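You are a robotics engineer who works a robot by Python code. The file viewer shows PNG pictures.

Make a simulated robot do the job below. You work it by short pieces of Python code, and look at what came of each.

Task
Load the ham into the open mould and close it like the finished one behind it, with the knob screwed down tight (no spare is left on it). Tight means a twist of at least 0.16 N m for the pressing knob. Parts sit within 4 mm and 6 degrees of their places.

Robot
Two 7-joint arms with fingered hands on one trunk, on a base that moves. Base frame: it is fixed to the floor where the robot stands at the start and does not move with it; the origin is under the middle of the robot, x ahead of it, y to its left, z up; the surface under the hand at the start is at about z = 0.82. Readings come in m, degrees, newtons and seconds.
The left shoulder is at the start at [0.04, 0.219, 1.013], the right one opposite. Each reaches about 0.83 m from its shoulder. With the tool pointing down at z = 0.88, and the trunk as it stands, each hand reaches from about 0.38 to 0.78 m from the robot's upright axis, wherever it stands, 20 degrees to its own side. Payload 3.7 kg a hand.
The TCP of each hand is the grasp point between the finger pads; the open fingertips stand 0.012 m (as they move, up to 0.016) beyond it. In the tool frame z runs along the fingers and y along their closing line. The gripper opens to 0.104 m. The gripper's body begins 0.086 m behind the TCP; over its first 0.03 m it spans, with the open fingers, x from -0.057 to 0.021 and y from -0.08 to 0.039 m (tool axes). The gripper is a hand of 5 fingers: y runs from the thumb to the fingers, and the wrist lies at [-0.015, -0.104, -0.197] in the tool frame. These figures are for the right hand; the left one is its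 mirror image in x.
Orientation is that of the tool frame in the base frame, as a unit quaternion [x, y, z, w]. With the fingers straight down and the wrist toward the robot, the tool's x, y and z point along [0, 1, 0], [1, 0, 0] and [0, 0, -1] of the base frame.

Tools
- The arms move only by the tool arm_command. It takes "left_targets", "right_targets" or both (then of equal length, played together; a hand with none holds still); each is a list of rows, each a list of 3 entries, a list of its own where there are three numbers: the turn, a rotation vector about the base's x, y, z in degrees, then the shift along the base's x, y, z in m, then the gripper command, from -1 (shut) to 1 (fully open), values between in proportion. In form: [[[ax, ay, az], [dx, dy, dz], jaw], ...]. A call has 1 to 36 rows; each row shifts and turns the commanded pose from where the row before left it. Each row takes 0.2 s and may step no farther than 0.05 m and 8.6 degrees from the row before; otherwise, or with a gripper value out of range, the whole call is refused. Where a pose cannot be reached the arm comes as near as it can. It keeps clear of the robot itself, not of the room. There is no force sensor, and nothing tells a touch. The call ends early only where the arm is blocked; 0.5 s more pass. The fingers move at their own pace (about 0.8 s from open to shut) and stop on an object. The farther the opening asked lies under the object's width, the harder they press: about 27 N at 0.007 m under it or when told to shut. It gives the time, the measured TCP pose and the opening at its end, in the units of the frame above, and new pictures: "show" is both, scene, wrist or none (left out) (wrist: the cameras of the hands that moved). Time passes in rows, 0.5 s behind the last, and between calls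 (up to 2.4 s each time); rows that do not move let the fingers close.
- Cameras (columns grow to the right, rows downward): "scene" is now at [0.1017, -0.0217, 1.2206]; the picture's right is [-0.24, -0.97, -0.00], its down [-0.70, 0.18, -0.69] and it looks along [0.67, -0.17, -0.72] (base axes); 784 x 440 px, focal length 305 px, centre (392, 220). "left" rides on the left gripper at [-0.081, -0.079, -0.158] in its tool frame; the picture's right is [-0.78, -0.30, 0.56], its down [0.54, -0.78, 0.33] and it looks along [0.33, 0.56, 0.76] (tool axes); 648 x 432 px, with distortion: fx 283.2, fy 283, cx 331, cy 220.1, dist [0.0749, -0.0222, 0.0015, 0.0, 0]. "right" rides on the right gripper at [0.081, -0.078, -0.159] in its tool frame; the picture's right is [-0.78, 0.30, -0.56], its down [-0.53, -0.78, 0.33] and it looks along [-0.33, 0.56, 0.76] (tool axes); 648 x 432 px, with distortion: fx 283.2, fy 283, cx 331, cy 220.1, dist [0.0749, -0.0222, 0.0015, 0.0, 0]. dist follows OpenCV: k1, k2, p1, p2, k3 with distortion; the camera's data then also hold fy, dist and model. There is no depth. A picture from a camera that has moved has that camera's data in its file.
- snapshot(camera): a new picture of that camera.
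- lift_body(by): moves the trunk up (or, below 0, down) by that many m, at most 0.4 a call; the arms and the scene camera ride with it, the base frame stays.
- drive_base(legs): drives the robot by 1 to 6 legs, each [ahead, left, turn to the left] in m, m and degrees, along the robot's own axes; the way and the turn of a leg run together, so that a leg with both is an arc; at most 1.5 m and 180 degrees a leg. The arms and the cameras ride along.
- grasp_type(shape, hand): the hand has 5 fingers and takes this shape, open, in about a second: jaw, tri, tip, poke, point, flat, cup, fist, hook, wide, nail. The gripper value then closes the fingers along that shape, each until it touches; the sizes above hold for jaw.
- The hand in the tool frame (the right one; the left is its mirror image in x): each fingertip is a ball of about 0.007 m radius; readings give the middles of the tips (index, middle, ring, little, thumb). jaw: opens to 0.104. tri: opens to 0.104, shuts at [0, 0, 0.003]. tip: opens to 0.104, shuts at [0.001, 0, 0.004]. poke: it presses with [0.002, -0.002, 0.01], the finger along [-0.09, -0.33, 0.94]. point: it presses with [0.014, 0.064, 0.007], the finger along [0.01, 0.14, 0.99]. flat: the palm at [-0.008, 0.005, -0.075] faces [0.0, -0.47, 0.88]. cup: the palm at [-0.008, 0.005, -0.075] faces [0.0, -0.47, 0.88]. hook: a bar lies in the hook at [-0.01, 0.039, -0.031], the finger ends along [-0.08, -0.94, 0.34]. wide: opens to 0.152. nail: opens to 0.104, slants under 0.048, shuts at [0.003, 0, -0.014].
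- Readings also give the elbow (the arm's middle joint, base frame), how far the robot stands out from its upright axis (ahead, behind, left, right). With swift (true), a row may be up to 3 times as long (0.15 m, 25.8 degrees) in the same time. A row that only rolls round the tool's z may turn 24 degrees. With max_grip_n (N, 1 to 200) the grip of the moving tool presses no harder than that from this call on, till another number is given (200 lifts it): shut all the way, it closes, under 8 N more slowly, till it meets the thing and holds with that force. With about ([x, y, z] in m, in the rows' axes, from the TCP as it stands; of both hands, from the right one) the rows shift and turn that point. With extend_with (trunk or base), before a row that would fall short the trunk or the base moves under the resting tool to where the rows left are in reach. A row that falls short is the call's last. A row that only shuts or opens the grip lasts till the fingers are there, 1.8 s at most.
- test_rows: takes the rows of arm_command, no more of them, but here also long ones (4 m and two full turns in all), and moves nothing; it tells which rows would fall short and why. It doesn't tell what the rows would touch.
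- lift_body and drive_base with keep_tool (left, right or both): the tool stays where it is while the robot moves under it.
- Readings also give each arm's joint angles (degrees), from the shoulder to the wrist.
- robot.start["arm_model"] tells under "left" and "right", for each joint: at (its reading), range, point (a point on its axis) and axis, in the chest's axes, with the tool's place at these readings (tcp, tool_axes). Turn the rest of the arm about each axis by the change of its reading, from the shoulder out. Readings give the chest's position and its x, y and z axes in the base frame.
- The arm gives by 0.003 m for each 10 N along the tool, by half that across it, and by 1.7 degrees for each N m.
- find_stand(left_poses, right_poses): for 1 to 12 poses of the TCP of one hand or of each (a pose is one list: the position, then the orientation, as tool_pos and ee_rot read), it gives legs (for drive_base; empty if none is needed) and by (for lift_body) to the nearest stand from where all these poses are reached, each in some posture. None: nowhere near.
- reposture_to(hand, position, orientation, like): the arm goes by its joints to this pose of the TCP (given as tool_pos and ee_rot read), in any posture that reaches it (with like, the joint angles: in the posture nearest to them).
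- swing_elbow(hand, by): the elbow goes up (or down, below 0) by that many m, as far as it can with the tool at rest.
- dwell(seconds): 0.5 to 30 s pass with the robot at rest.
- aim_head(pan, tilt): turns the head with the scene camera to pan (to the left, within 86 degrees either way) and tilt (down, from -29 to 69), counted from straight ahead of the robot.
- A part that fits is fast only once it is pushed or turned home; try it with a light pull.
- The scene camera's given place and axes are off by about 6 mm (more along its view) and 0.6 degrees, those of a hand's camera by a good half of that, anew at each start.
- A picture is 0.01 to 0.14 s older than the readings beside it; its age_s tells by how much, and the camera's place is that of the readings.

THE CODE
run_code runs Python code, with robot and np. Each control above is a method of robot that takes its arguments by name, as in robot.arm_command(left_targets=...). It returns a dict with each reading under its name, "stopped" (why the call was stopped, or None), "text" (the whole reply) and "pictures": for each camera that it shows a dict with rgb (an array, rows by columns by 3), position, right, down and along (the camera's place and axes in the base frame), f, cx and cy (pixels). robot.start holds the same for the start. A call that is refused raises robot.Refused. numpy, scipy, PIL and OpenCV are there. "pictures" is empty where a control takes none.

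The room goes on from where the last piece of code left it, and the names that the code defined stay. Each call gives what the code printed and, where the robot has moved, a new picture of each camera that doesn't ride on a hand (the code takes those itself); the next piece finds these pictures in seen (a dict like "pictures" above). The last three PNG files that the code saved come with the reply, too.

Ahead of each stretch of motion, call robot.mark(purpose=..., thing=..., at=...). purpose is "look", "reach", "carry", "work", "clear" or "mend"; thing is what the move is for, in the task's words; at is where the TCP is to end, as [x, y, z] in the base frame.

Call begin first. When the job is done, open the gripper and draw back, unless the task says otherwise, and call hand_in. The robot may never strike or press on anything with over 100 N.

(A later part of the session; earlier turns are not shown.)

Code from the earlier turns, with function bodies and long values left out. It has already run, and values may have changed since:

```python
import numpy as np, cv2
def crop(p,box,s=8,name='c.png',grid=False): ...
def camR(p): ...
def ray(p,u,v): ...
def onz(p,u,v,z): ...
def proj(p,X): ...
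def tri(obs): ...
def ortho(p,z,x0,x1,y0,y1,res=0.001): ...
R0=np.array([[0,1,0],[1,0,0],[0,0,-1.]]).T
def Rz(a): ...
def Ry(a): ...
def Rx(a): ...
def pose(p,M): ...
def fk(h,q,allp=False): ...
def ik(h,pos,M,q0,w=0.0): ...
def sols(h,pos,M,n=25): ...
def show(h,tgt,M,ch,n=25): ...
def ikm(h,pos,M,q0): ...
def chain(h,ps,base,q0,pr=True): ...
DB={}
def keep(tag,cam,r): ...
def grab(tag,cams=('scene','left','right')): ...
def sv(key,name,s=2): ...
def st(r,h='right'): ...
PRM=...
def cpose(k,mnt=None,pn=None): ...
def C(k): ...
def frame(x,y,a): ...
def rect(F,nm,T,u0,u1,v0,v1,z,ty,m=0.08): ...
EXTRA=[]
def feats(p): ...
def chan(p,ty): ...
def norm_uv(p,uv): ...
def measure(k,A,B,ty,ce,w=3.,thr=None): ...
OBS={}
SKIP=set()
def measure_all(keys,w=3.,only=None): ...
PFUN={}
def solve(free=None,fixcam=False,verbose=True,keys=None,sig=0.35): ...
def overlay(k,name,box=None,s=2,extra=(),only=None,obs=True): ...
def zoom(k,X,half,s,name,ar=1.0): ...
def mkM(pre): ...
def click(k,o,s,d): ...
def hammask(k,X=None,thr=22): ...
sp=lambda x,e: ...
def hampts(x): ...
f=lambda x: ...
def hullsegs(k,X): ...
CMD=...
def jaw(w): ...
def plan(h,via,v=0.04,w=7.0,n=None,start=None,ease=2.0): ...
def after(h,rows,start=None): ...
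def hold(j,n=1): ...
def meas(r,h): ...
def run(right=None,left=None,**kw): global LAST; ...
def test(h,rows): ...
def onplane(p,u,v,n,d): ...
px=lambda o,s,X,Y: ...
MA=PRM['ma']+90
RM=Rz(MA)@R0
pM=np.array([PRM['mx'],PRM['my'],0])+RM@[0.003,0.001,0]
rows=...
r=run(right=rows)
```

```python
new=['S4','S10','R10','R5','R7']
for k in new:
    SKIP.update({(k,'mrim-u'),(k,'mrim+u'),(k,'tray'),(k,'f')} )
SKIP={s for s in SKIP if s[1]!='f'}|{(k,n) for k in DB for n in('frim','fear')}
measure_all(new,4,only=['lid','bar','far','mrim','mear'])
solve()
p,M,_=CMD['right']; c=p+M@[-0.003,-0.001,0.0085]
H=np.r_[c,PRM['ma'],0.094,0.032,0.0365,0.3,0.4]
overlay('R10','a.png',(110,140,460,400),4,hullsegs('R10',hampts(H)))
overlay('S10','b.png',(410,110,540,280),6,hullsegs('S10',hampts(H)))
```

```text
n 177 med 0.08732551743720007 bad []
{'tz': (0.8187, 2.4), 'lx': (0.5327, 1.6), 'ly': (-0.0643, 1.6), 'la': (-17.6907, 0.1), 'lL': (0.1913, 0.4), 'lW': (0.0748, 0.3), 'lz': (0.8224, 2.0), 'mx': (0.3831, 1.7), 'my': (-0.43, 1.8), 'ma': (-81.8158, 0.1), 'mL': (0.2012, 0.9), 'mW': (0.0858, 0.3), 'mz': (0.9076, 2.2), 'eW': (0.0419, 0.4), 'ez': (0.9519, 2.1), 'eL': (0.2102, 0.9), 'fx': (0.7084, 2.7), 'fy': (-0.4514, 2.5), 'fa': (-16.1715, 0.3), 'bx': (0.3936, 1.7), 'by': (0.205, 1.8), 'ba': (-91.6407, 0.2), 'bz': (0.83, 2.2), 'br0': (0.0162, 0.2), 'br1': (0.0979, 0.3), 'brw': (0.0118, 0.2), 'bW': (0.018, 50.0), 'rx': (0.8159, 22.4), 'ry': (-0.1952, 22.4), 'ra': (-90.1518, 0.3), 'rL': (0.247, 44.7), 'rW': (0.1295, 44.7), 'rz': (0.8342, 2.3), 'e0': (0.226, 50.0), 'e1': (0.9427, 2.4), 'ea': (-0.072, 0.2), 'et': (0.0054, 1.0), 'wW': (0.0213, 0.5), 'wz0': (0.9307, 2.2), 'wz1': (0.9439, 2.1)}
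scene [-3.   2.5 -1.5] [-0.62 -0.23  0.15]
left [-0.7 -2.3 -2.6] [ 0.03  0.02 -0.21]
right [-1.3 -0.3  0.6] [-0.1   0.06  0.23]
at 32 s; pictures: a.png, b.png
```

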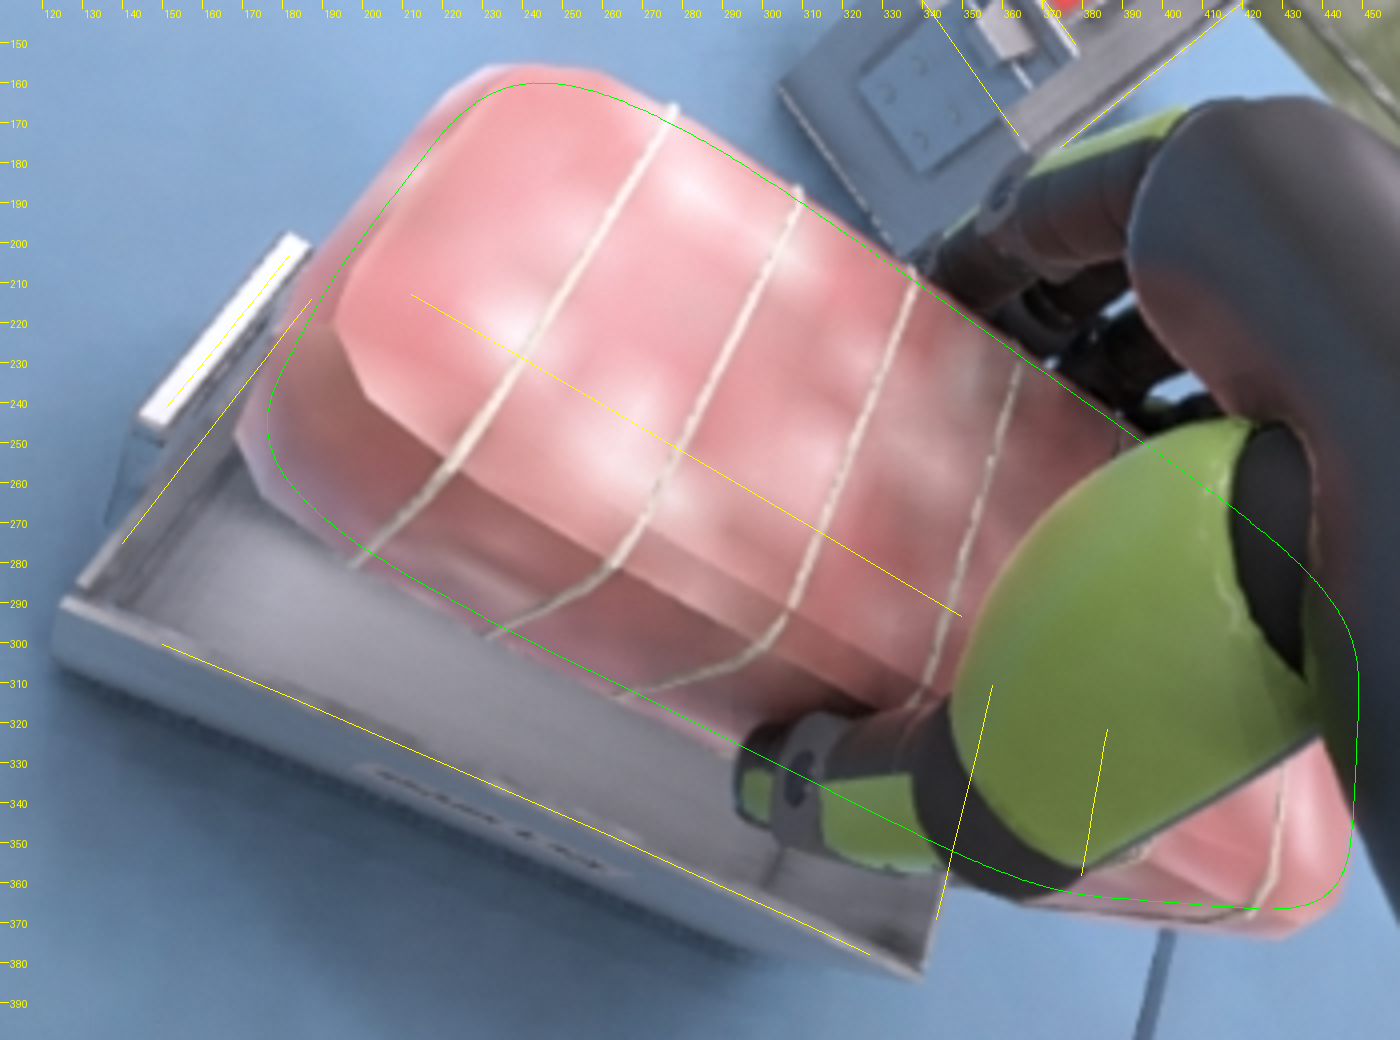

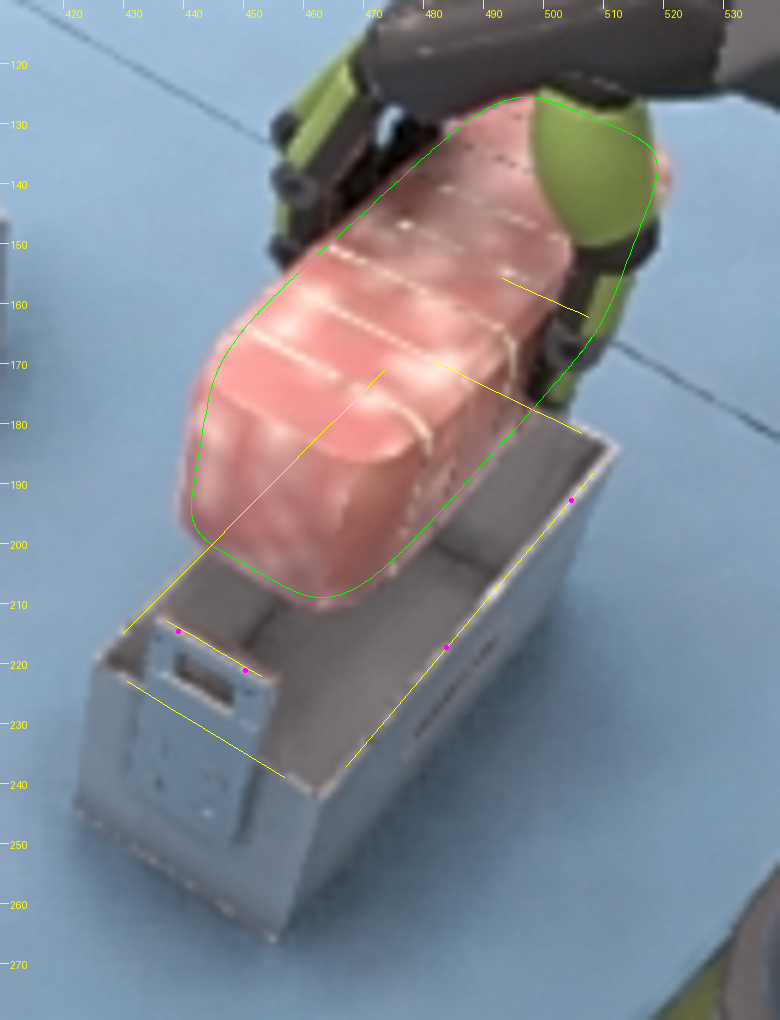

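```python
MA=PRM['ma']+90; RM=Rz(MA)@R0
pM=np.array([PRM['mx'],PRM['my'],0])+RM@[0.0025,0.001,0]
rows=plan('right',[(pM+[0,0,0.99],RM),(pM+[0,0,0.922],RM)],v=0.014)
r=run(right=rows); print(r['right_fingertips']); grab(11,('right','scene'))
overlay('R11','a.png',(80,110,480,430),3)
overlay('S11','b.png',(410,110,540,280),6)
```

```text
t 33.9 stopped None right [0.3843, -0.4282, 0.9215] [ 0.   -0.16  8.28] open 0.0579 q [47.1, 119.8, -75.7, 126.6, 91.2, -21.8, 1.7] elb [0.0301, -0.4756, 1.2715]
   err mm [ 0.6 -0.9 -0.5] deg [ 0.01 -0.16  0.09]
["right joints allow a turn about the tool's z of: [0.0, 0.0]"]
[[0.0048, 0.0382, 0.0042], [-0.0114, 0.0387, 0.0031], [-0.028, 0.0376, 0.0], [-0.0418, 0.0394, -0.0122], [-0.0001, -0.0402, 0.0032]]
at 34 s; pictures: scene, a.png, b.png
```

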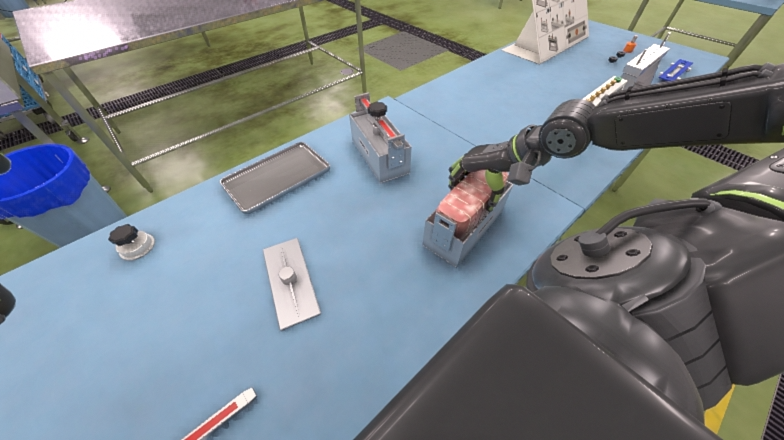

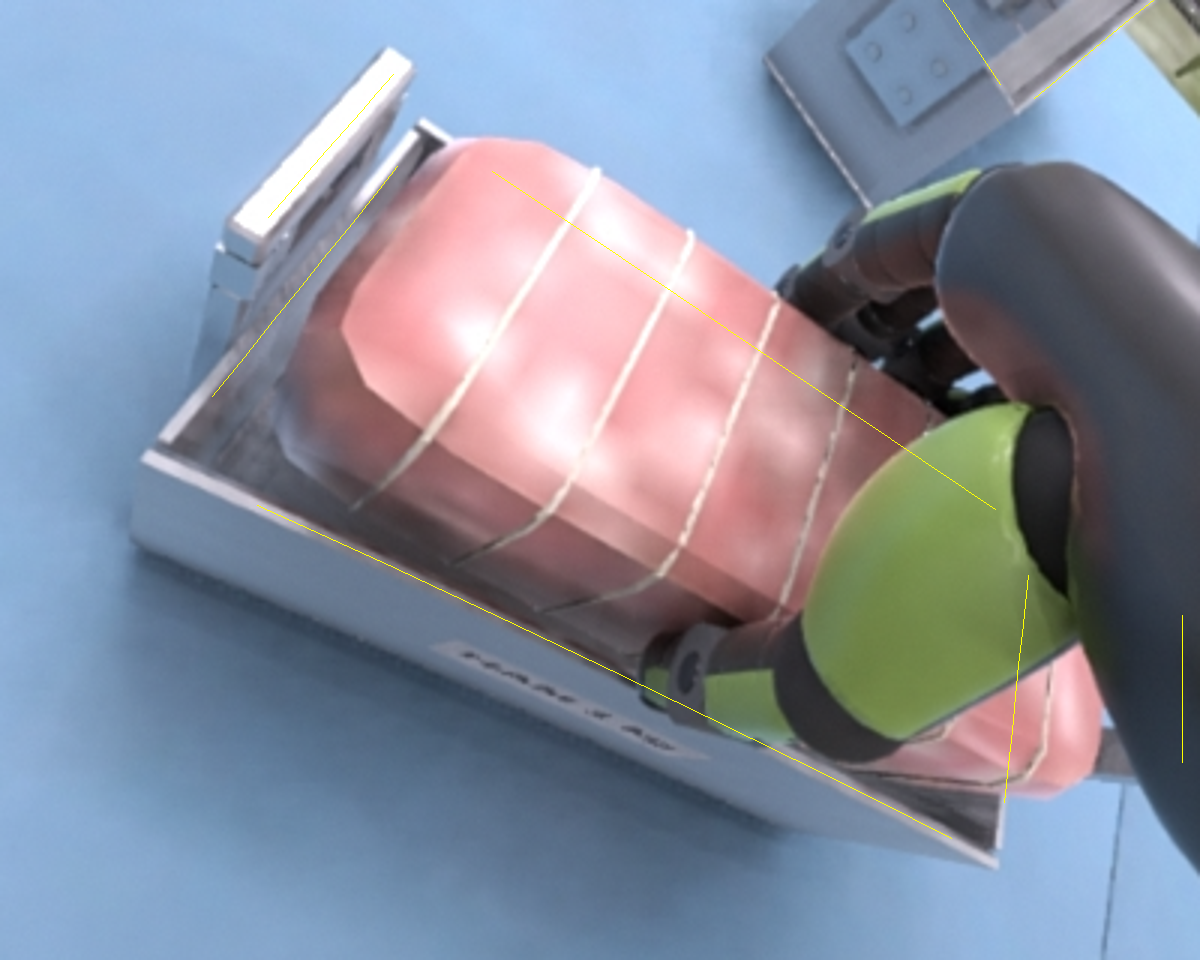

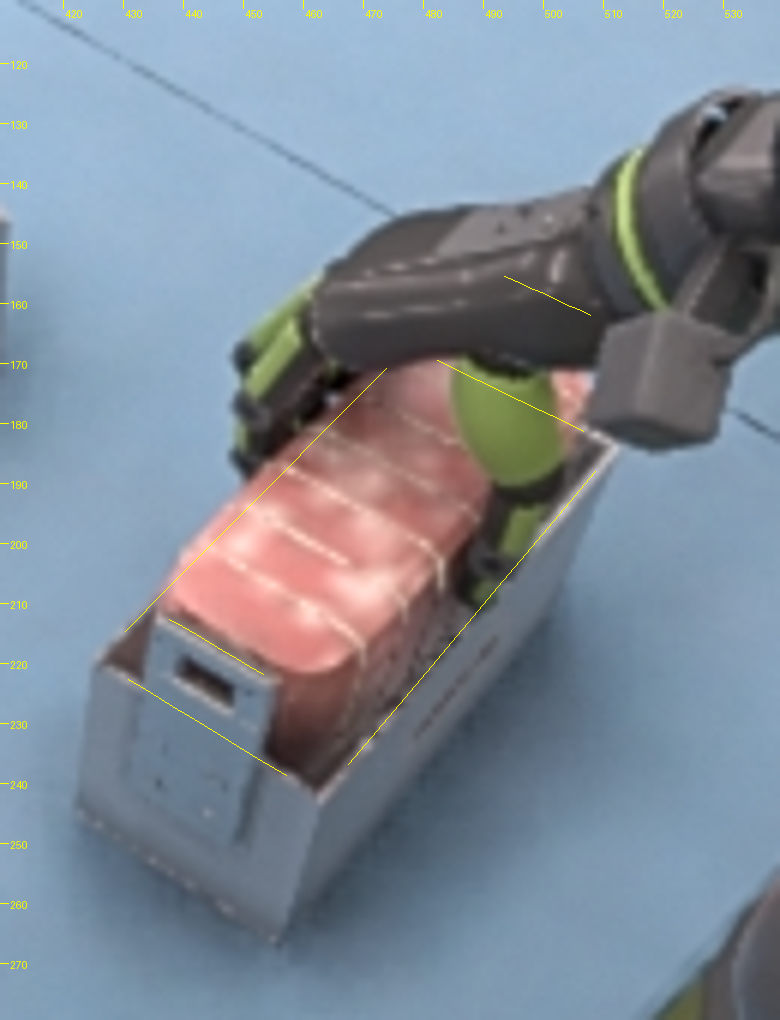

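```python
robot.mark(purpose='carry',thing='ham',at=list(map(float,CMD['right'][0])))
for F_ in (10,6,3):
    r=run(right=hold(jaw(0.05),1),max_grip_n=F_); print(F_,r['right_fingertips'])
    grab(12,('right',)); im=DB['R12']['rgb'].astype(float)
    top=(im[160:170,240:260,0]-im[160:170,240:260,2]).mean(); print('pink at old top corner',top)
    if top<15: break
grab(12,('scene',))
overlay('R12','a.png',(80,110,480,430),3)
overlay('S12','b.png',(410,110,540,280),6)
```

```text
t 34.6 stopped None right [0.3844, -0.4282, 0.9216] [ 0.   -0.16  8.28] open 0.0619 q [47.1, 119.8, -75.7, 126.6, 91.2, -21.8, 1.7] elb [0.0285, -0.4736, 1.2729]
   err mm [ 0.7 -0.9 -0.4] deg [ 0.01 -0.16  0.09]
["right joints allow a turn about the tool's z of: [0.0, 0.0]"]
10 [[0.0061, 0.0385, 0.0045], [-0.0114, 0.0387, 0.0031], [-0.0281, 0.037, 0.0008], [-0.0421, 0.0397, -0.0124], [0.0002, -0.0407, 0.003]]
pink at old top corner 69.485
t 35.6 stopped None right [0.3849, -0.4277, 0.923] [ 0.   -0.32  8.28] open 0.0472 q [47.1, 119.8, -75.8, 126.5, 91.4, -21.7, 1.5] elb [0.0285, -0.4736, 1.2729]
   err mm [ 1.2 -0.4  1. ] deg [ 0.02 -0.32  0.09]
["right joints allow a turn about the tool's z of: [0.0, 0.0]"]
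6 [[0.0063, 0.0282, 0.0026], [-0.011, 0.0319, 0.003], [-0.0282, 0.0351, 0.0001], [-0.0412, 0.0397, -0.0122], [0.0004, -0.0278, 0.0029]]
pink at old top corner -60.125
at 36 s; pictures: scene, a.png, b.png
```

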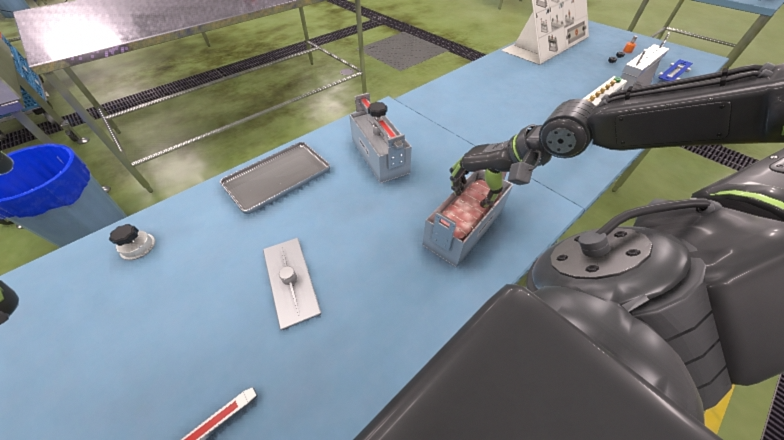

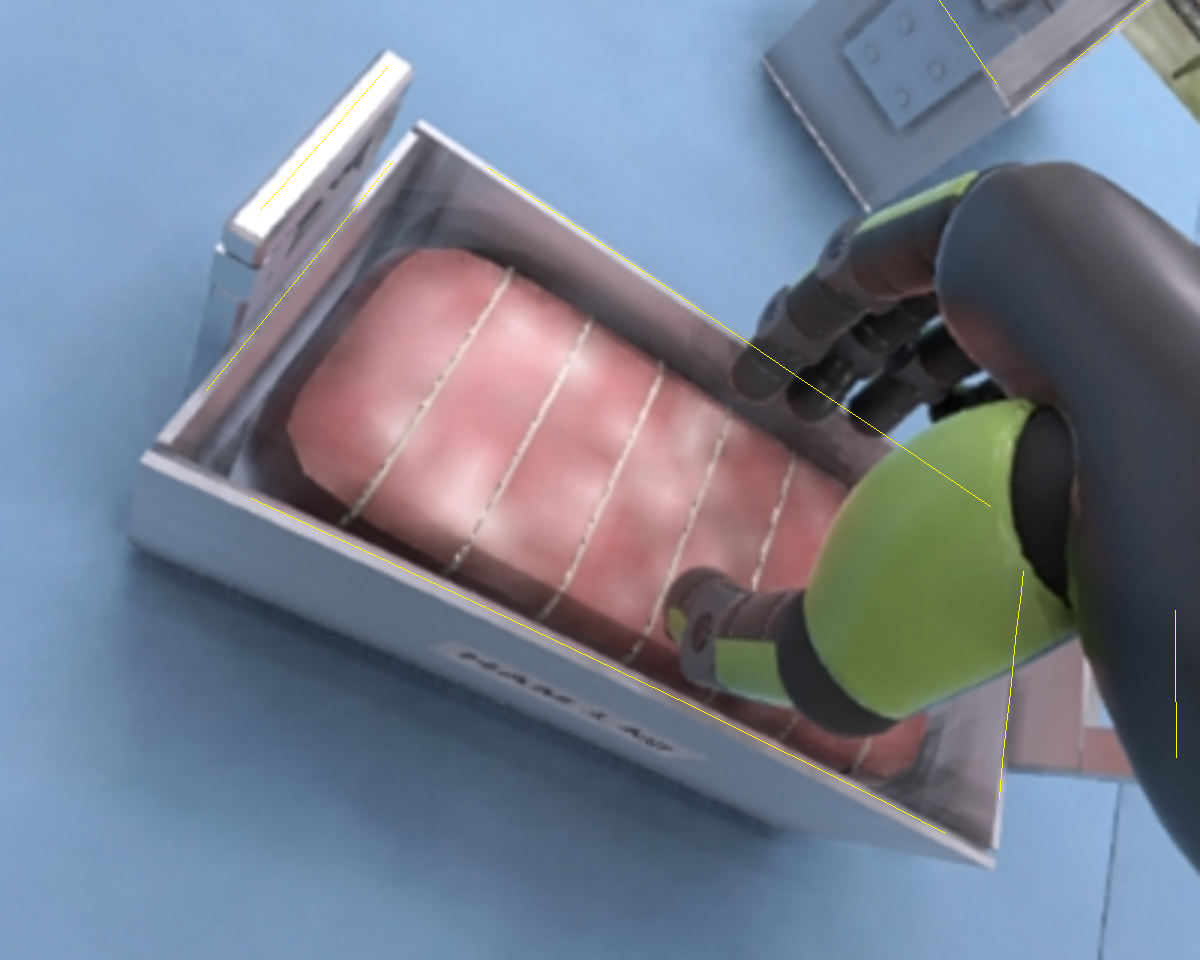

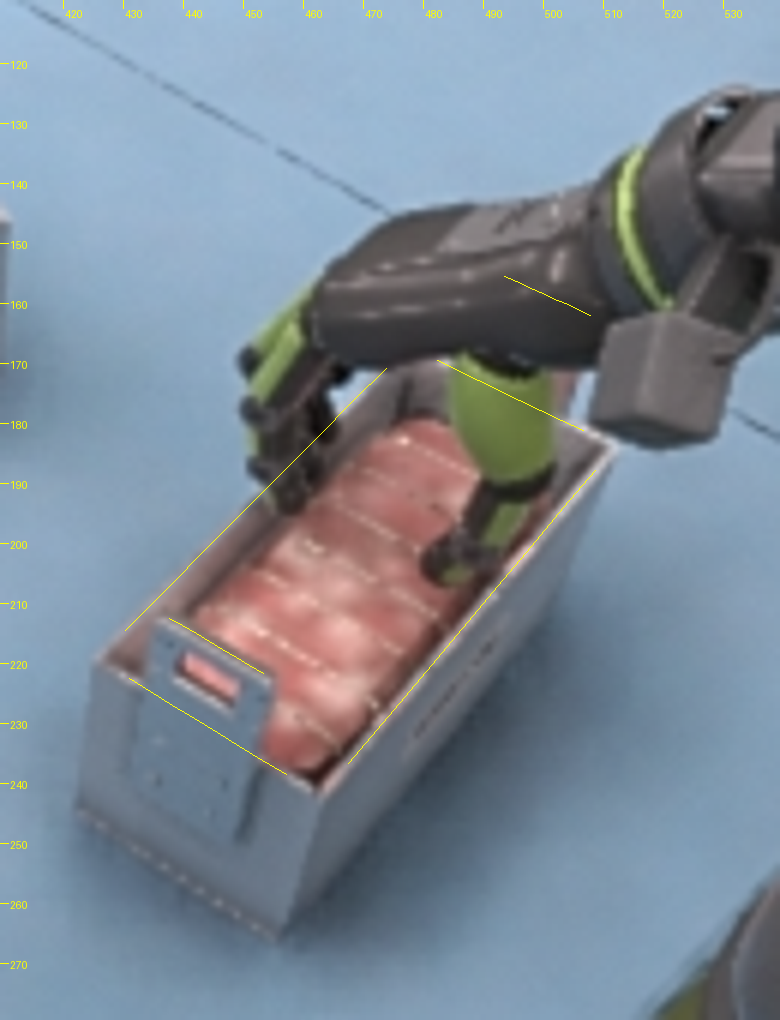

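```python
for k in ('R11','R12','S12'): SKIP.update({(k,'tray'),(k,'frim'),(k,'fear')})
SKIP.update({('R12','mear+'),('R11','mear+'),('S12','mrim-u'),('S12','mrim+u'),('S12','mear+')})
click('R12',(80,110),3,{'mr-+':(419,127),'mr--':(150,455),'mr+-':(994,861),'me-+':(400,57),'me--':(243,233)})
click('R10',(110,140),4,{'mr--':(67,602),'mr+-':(919,975),'me-+':(299,238),'me--':(149,418)})
measure_all(['R12','S12'],3,only=['lid','bar','far','mrim','mear']); solve()
def circ(c,r_,z,n=24):
    t=np.linspace(0,2*np.pi,n+1); X=np.c_[c[0]+r_*np.cos(t),c[1]+r_*np.sin(t),np.full(n+1,z)]; return list(zip(X[:-1],X[1:]))
X,e=tri([(C('S0'),361.1,187.8),(C('R0'),139.2,125.3),(C('L0'),420.3,148.4)]); print(X,e)
ex=circ(X,0.016,X[2])+circ(X,0.016,PRM['lz'])
overlay('R0','a.png',(100,100,180,160),10,ex,only=[]);overlay('S10','b.png',(260,250,320,310),12,ex,only=[])
zoom('R10',[PRM['fx'],PRM['fy'],0.92],55,9,'c.png',1.4)
```

```text
n 190 med 0.09099221813177391 bad [(('S0', 'me--'), [-1.2, 0.2]), (('R10', 'me--'), [-0.3, 1.4])]
{'tz': (0.8189, 2.2), 'lx': (0.5329, 1.5), 'ly': (-0.064, 1.5), 'la': (-17.6996, 0.1), 'lL': (0.1914, 0.4), 'lW': (0.0748, 0.2), 'lz': (0.8222, 2.0), 'mx': (0.3831, 1.6), 'my': (-0.4296, 1.5), 'ma': (-81.8538, 0.1), 'mL': (0.2017, 0.6), 'mW': (0.0857, 0.3), 'mz': (0.9074, 2.0), 'eW': (0.0416, 0.3), 'ez': (0.9516, 1.9), 'eL': (0.2099, 0.7), 'fx': (0.7086, 2.3), 'fy': (-0.4512, 2.1), 'fa': (-16.1692, 0.3), 'bx': (0.3938, 1.6), 'by': (0.2054, 1.6), 'ba': (-91.666, 0.1), 'bz': (0.8299, 2.2), 'br0': (0.0162, 0.2), 'br1': (0.098, 0.3), 'brw': (0.0117, 0.2), 'bW': (0.018, 50.0), 'rx': (0.816, 22.4), 'ry': (-0.195, 22.4), 'ra': (-90.181, 0.2), 'rL': (0.2471, 44.7), 'rW': (0.1295, 44.7), 'rz': (0.8342, 2.2), 'e0': (0.226, 50.0), 'e1': (0.9427, 2.1), 'ea': (-0.1172, 0.1), 'et':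 (0.0055, 1.0), 'wW': (0.0213, 0.5), 'wz0': (0.9304, 2.0), 'wz1': (0.9436, 2.0)}
scene [-3.   2.7 -1.5] [-0.62 -0.25  0.17]
left [-0.7 -2.3 -2.5] [ 0.03  0.   -0.19]
right [-1.2 -0.1  0.7] [-0.07  0.02  0.26]
[ 0.5318 -0.064   0.8484] [array([ 0.1, -0.2]), array([0.2, 0.2]), array([-0.2,  0.3])]
R10 (313, 75, 467, 185) 9
at 36 s; pictures: a.png, b.png, c.png
```

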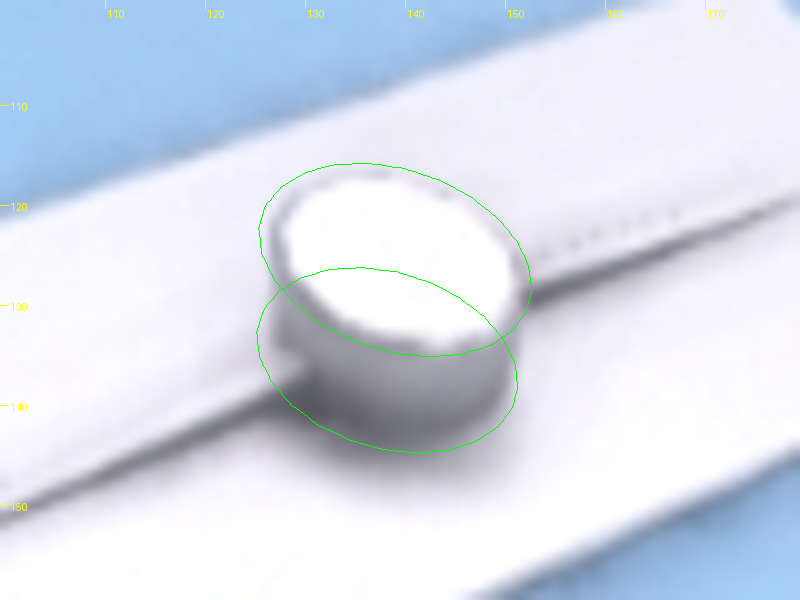

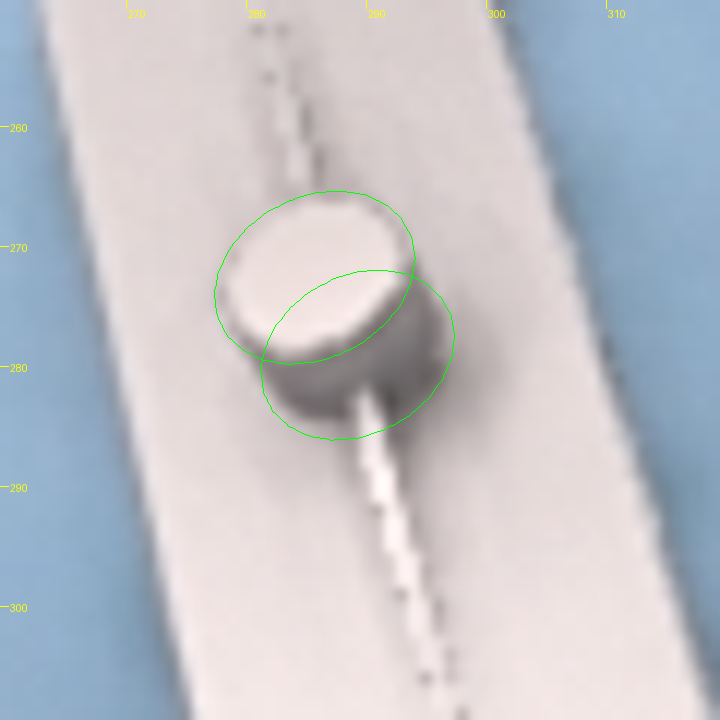

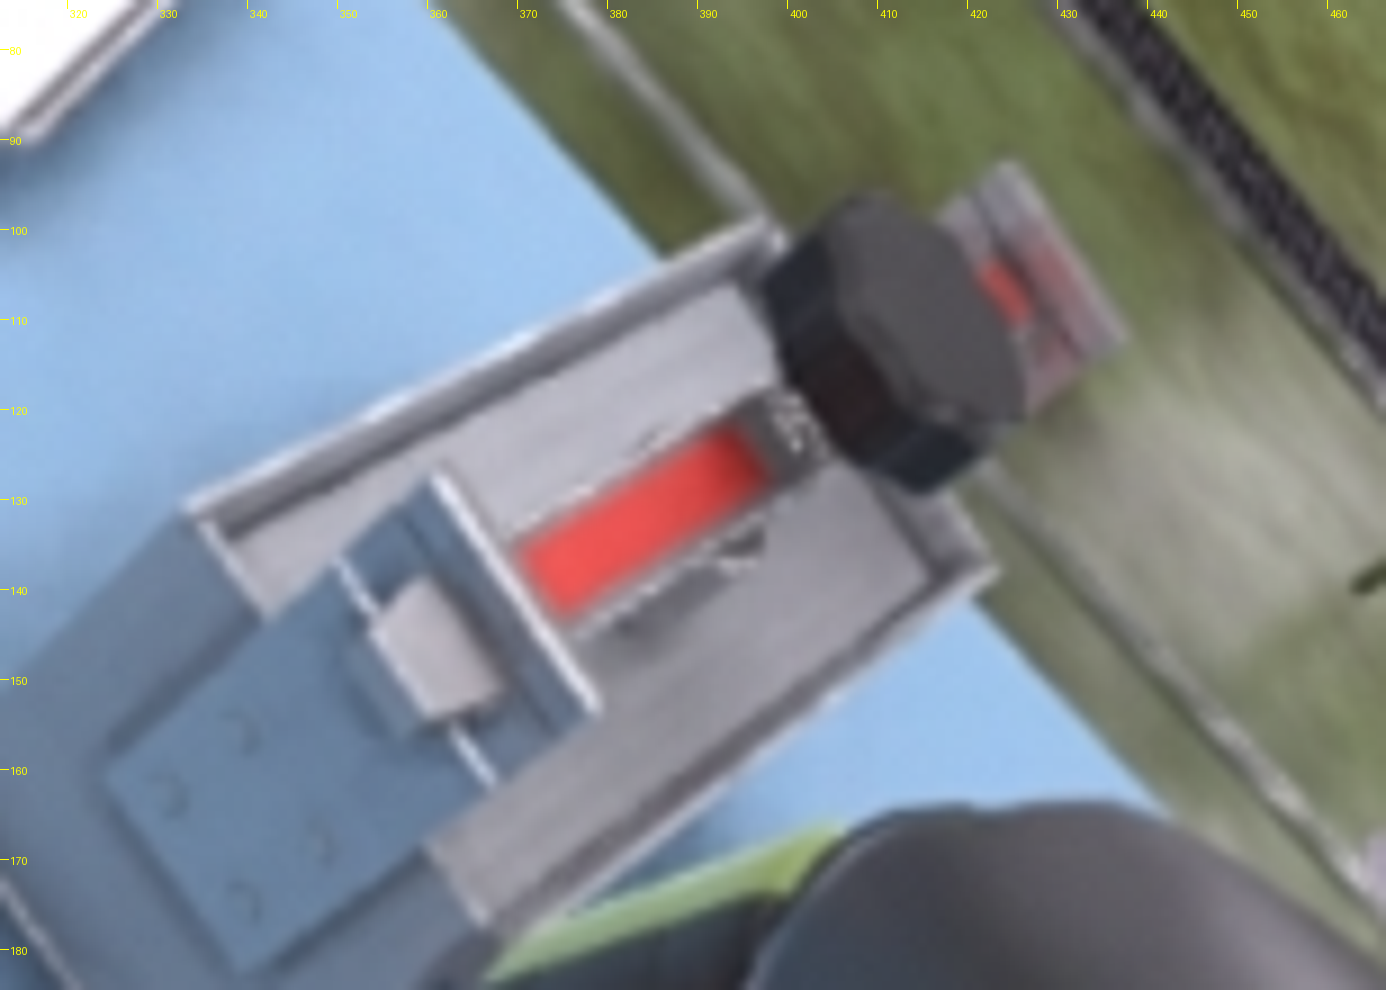

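```python
RL=Rz(PRM['la']+90)@R0
pL=np.array([PRM['lx'],PRM['ly'],0])+RL@[0.002,0,0]
robot.mark(purpose='reach',thing='lid of the mould',at=list(map(float,pL+[0,0,0.839])))
p0=CMD['right'][0]
rows=plan('right',[(p0+[0.003,0.005,0.06],RM),([0.44,-0.30,1.0],Rz(28)@R0,jaw(0.056)),(pL+[-0.005,-0.02,0.93],Rz(68)@R0),(pL+[0,0,0.885],RL)],v=0.04)
test('right',rows)
r=run(right=rows,max_grip_n=200); grab(13,('right','scene'))
overlay('R13','a.png');overlay('S13','b.png')
```

```text
15 rows: every row is in reach
right fingertips at the last pose, as now bent (base frame): [[0.534, -0.034, 0.882], [0.551, -0.036, 0.882], [0.568, -0.039, 0.885], [0.583, -0.038, 0.897], [0.523, -0.09, 0.882]]
t 39.1 stopped None right [0.5304, -0.0627, 0.884] [-0.17  0.   72.51] open 0.0548 q [50.4, 41.5, -55.3, 107.1, 75.7, -68.2, -19.8] elb [0.3323, -0.3862, 1.0272]
   err mm [-0.6  0.7 -1. ] deg [-0.13 -0.1   0.21]
["right joints allow a turn about the tool's z of: [160.0, -160.0]"]
at 39 s; pictures: scene, a.png, b.png
```

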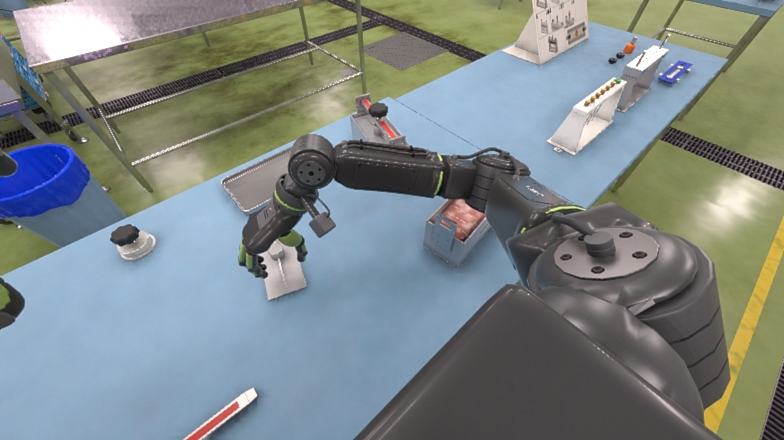

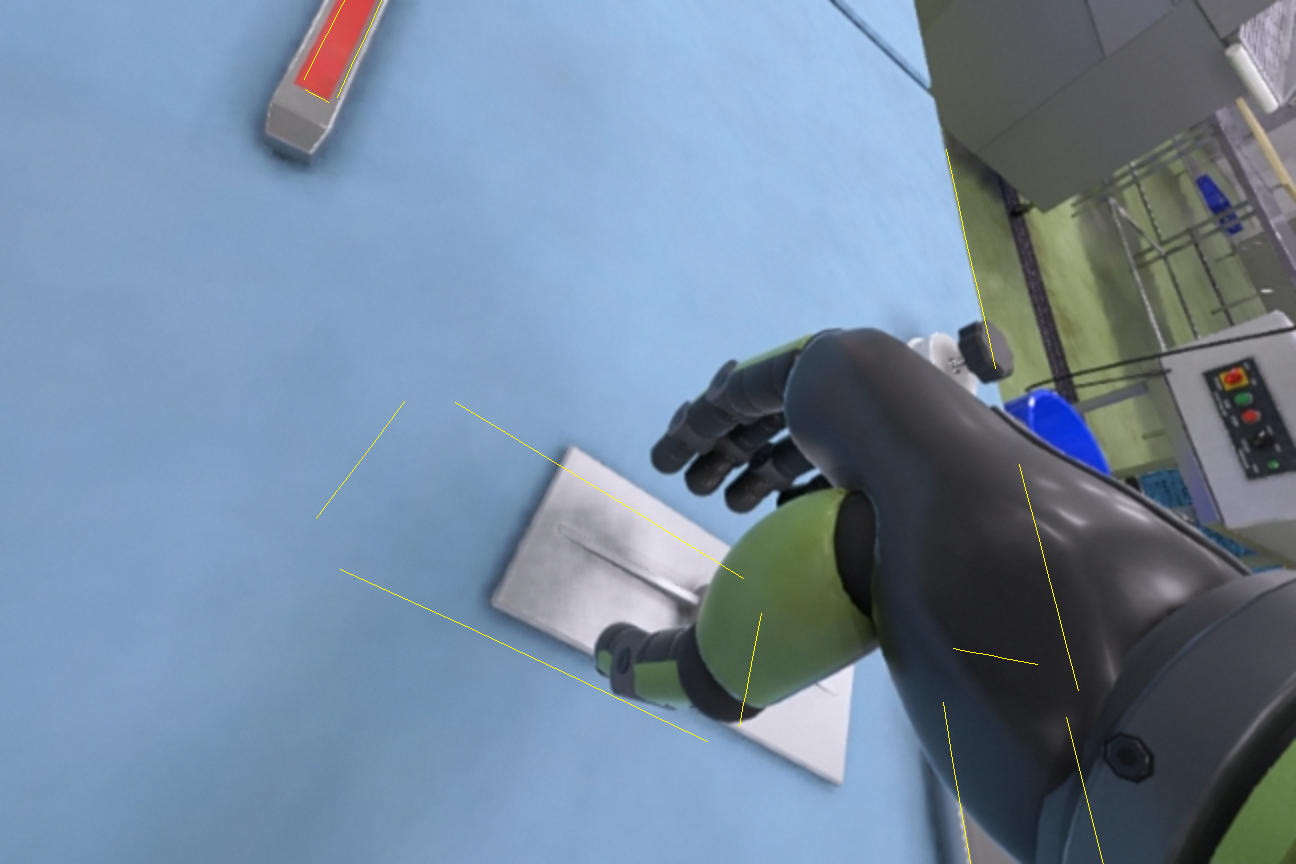

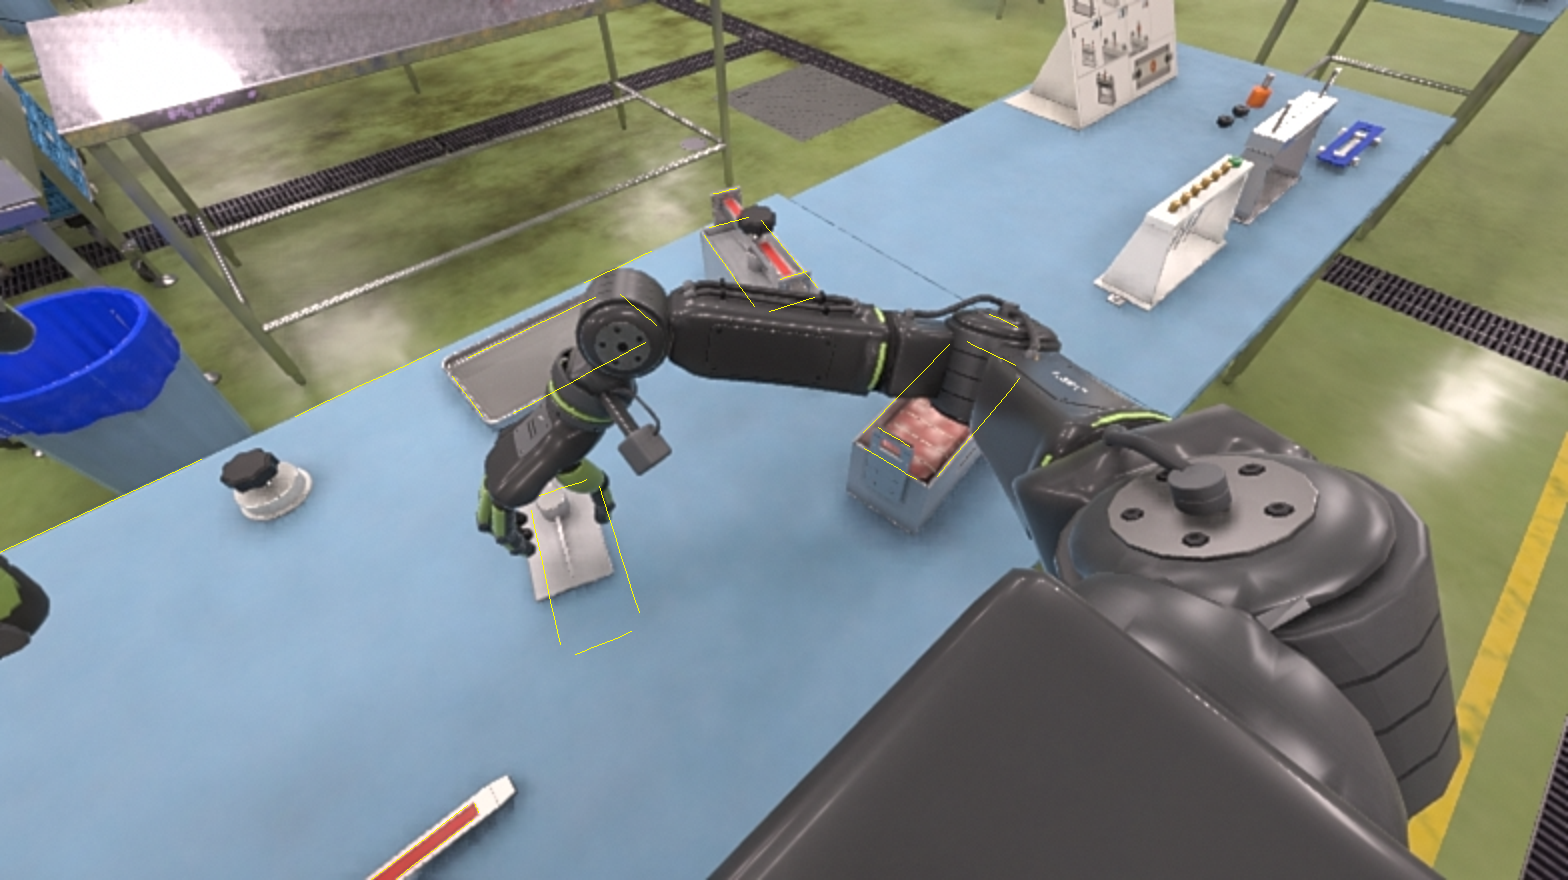

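```python
for k,pp in (('R13',[(573,446),(492,602),(841,784)]),('S13',[(537,600),(613,574)])):
    print(k,[onz(C(k),*px((0,0),2,*q),PRM['lz']) for q in pp])
grab(14,('right','scene','left'))
overlay('R14','a.png');overlay('S14','b.png',(400,150,540,280),7);overlay('L14','c.png')
```

```text
R13 [array([ 0.5207, -0.0082,  0.8222]), array([ 0.4963, -0.0797,  0.8222]), array([ 0.6781, -0.1395,  0.8222])]
S13 [array([ 0.5222, -0.0087,  0.8222]), array([ 0.4968, -0.0783,  0.8222])]
at 39 s; pictures: a.png, b.png, c.png
```

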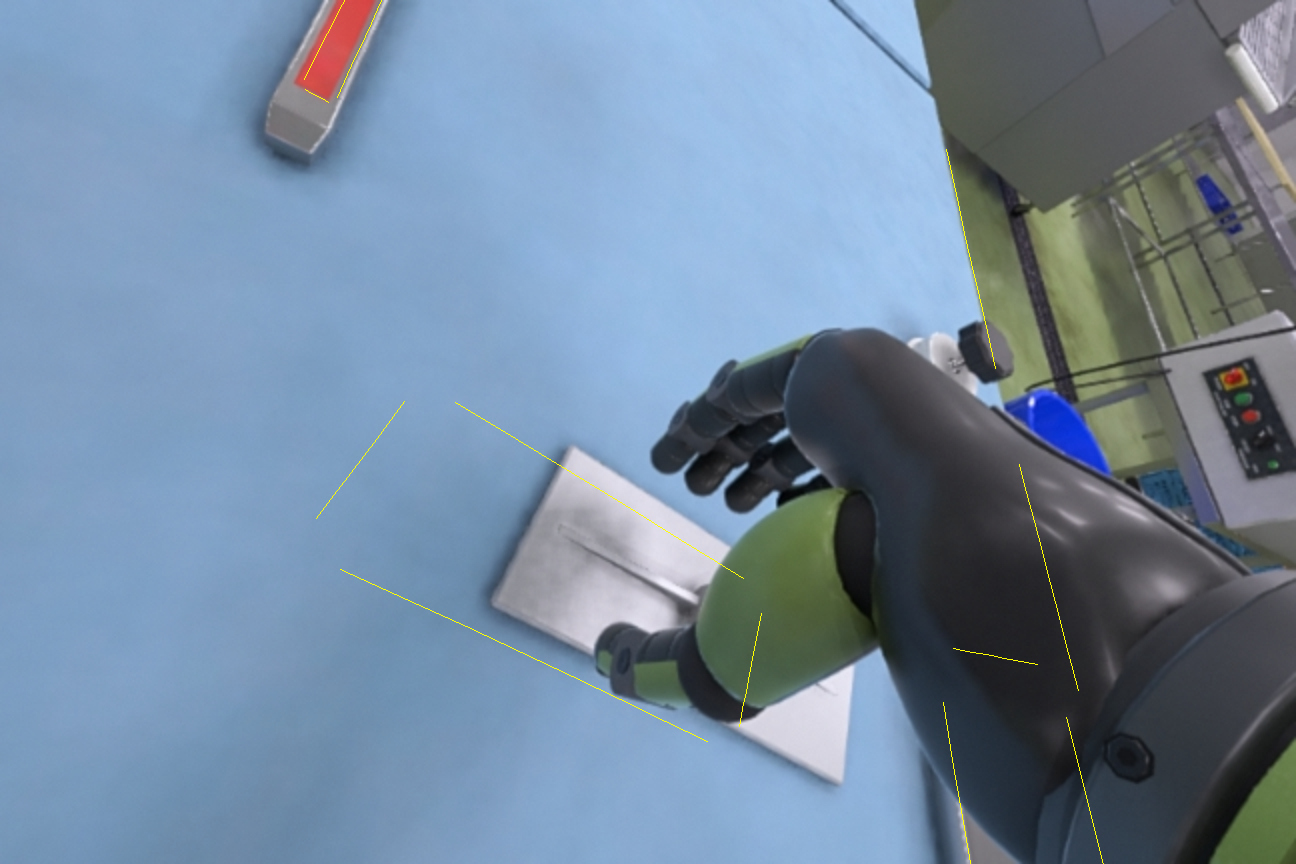

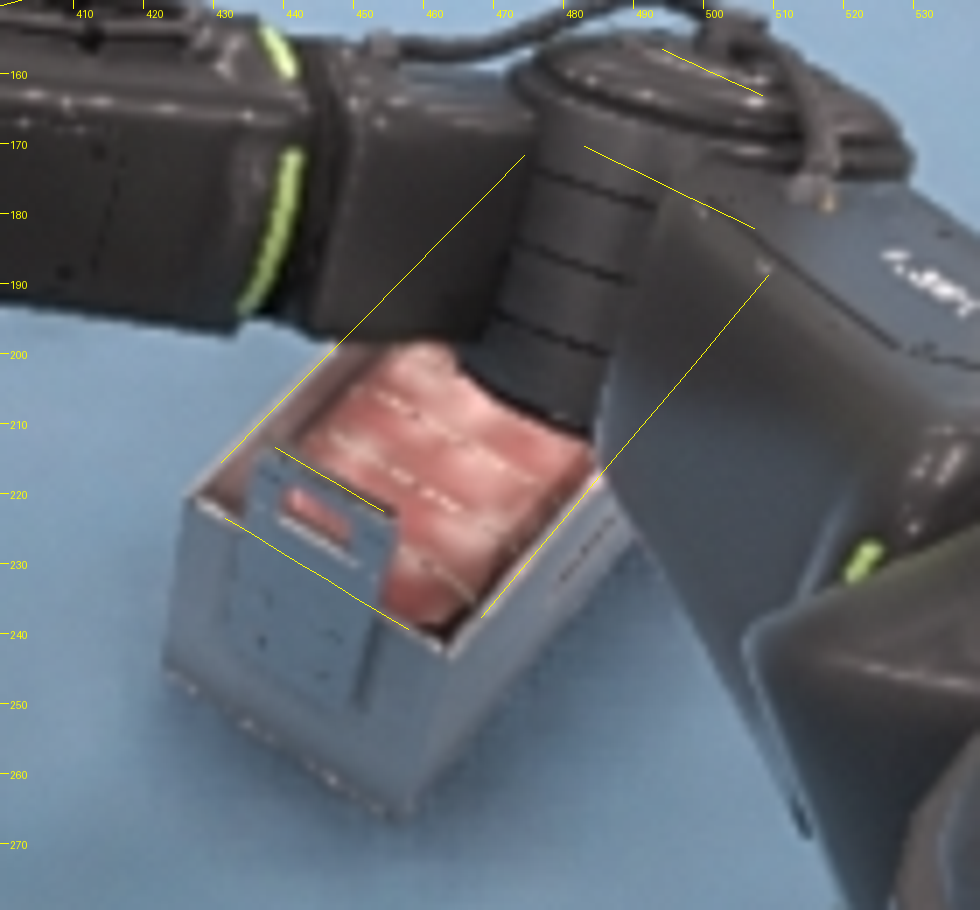

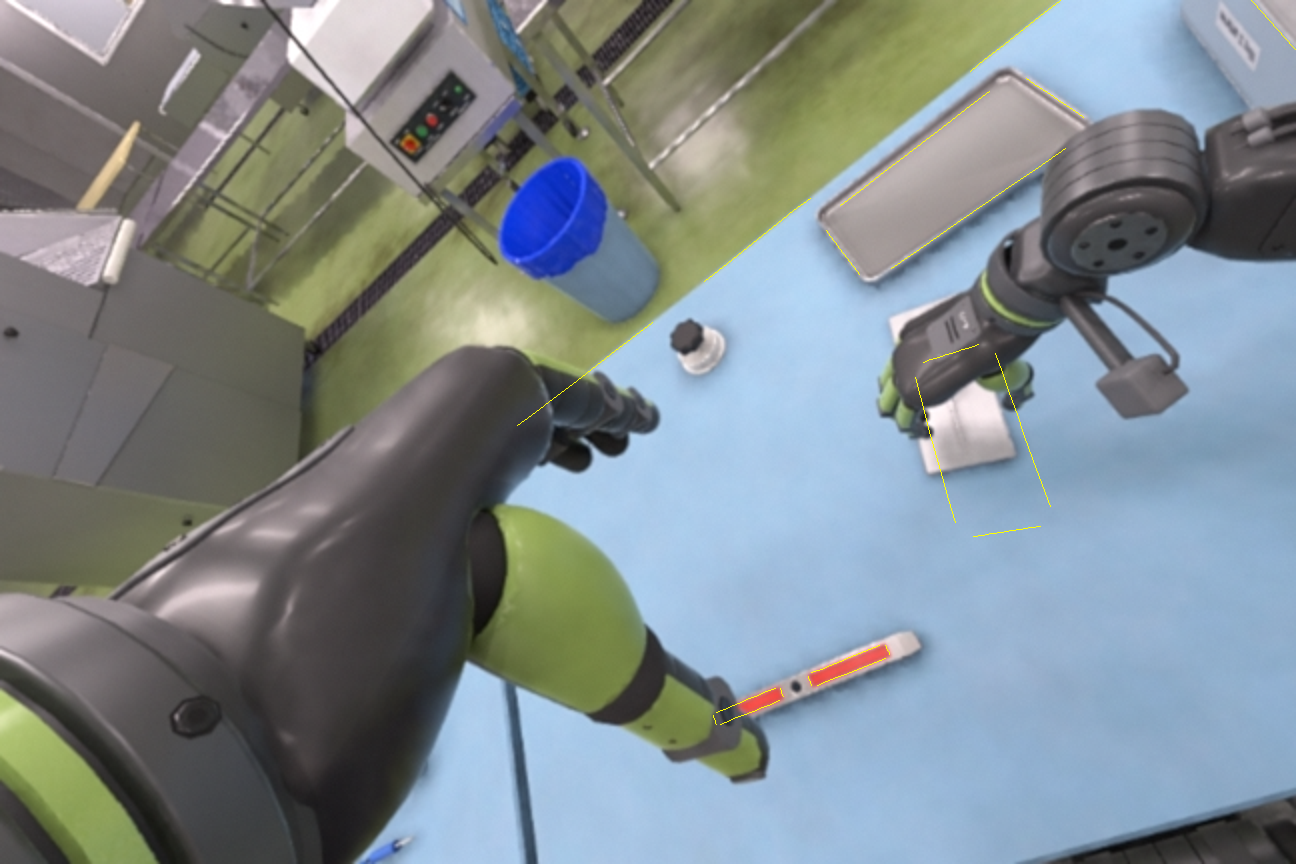

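```python
PRM.update(kx=0.6,ky=-0.074,ka=-18.3)
def ex1(p,F): rect(F,'k2lid',frame(p['kx'],p['ky'],p['ka']),-p['lL']/2,p['lL']/2,-p['lW']/2,p['lW']/2,p['lz'],'R')
EXTRA.append(ex1)
measure_all(['R13','S13','L14'],4,only=['k2lid','bar','far'])
PFUN['k--']=lambda p:frame(p['kx'],p['ky'],p['ka'])(-p['lL']/2,-p['lW']/2,p['lz'])
PFUN['k-+']=lambda p:frame(p['kx'],p['ky'],p['ka'])(-p['lL']/2,p['lW']/2,p['lz'])
PFUN['k+-']=lambda p:frame(p['kx'],p['ky'],p['ka'])(p['lL']/2,-p['lW']/2,p['lz'])
click('R13',(0,0),2,{'k-+':(573,446),'k--':(492,602),'k+-':(841,784)})
solve()
print([a for a in OBS if a[0] in('R13','S13','L14')])
RL=Rz(PRM['ka']+90)@R0
pL=np.array([PRM['kx'],PRM['ky'],0])+RL@[0.002,0,0]
robot.mark(purpose='reach',thing='lid of the mould',at=list(map(float,pL+[0,0,0.839])))
r=robot.swing_elbow(hand='right',by=0.08); st(r)
r=run(right=plan('right',[(pL+[-0.01,0,0.878],RL),(pL+[0,0,0.866],RL)],v=0.03)); grab(15,('right','scene'))
overlay('R15','a.png',only=['k2','bar','far']);overlay('S15','b.png',only=['k2','m','bar'])
```

```text
n 219 med 0.09418311467212788 bad [(('L14', 'k2lid-v'), [-0.2, 2.2]), (('R10', 'me--'), [-0.3, 1.4])]
{'tz': (0.8192, 2.2), 'lx': (0.5322, 1.0), 'ly': (-0.065, 1.0), 'la': (-17.719, 0.1), 'lL': (0.1913, 0.4), 'lW': (0.075, 0.2), 'lz': (0.8229, 1.9), 'mx': (0.3825, 1.1), 'my': (-0.4306, 1.0), 'ma': (-81.8597, 0.1), 'mL': (0.2017, 0.6), 'mW': (0.0857, 0.3), 'mz': (0.9078, 1.9), 'eW': (0.0415, 0.3), 'ez': (0.9521, 1.9), 'eL': (0.2099, 0.6), 'fx': (0.7079, 2.0), 'fy': (-0.4522, 1.7), 'fa': (-16.1929, 0.3), 'bx': (0.3934, 1.1), 'by': (0.2043, 1.2), 'ba': (-91.6838, 0.1), 'bz': (0.8303, 2.0), 'br0': (0.0162, 0.1), 'br1': (0.0979, 0.3), 'brw': (0.0118, 0.1), 'bW': (0.018, 50.0), 'rx': (0.8153, 22.4), 'ry': (-0.1959, 22.4), 'ra': (-90.1819, 0.2), 'rL':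 (0.2467, 44.7), 'rW': (0.1299, 44.7), 'rz': (0.8348, 2.2), 'e0': (0.226, 50.0), 'e1': (0.9421, 1.8), 'ea': (-0.0958, 0.1), 'et': (0.0056, 1.0), 'wW': (0.0213, 0.5), 'wz0': (0.9309, 2.0), 'wz1': (0.9441, 2.0), 'kx': (0.5999, 1.0), 'ky': (-0.0749, 1.1), 'ka': (-18.3674, 0.2)}
scene [-2.3  2.4 -1.7] [-0.62 -0.21  0.17]
left [-0.4 -2.2 -2.9] [ 0.06  0.05 -0.19]
right [-0.5  0.7  0.6] [-0.07  0.03  0.25]
[('R13', 'barA+v'), ('R13', 'barA-v'), ('R13', 'barA+u'), ('R13', 'far2'), ('R13', 'k2lid+v'), ('R13', 'k2lid-v'), ('R13', 'k2lid+u'), ('R13', 'k2lid-u'), ('S13', 'barA+v'), ('S13', 'barA-v'), ('S13', 'far0'), ('S13', 'far1'), ('S13', 'far2'), ('S13', 'k2lid-v'), ('S13', 'k2lid-u'), ('L14', 'barA+v'), ('L14', 'barA-v'), ('L14', 'barA+u'), ('L14', 'barA-u'), ('L14', 'barB+v'), ('L14', 'barB-v'), ('L14', 'barB+u'), ('L14', 'far0'), ('L14', 'far1'), ('L14', 'far2'), ('L14', 'k2lid+v'), ('L14', 'k2lid-v'), ('L14', 'k2lid+u'), ('L14', 'k2lid-u')]
t 40.4 stopped None right [0.5327, -0.0622, 0.8857] [ 0.09  0.26 72.28] open 0.0548 q [71.9, 47.4, -83.8, 107.1, 86.0, -50.9, -16.4] elb [0.3483, -0.4093, 1.1047]
t 42.6 stopped None right [0.5987, -0.0737, 0.8658] [ 0.17  0.17 71.7 ] open 0.0548 q [71.4, 41.0, -82.5, 89.2, 94.1, -51.9, -30.6] elb [0.3682, -0.3805, 1.0946]
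   err mm [ 0.7  0.6 -0.2] deg [0.04 0.23 0.06]
["right joints allow a turn about the tool's z of: [190.0, -140.0]"]
at 43 s; pictures: scene, a.png, b.png
```

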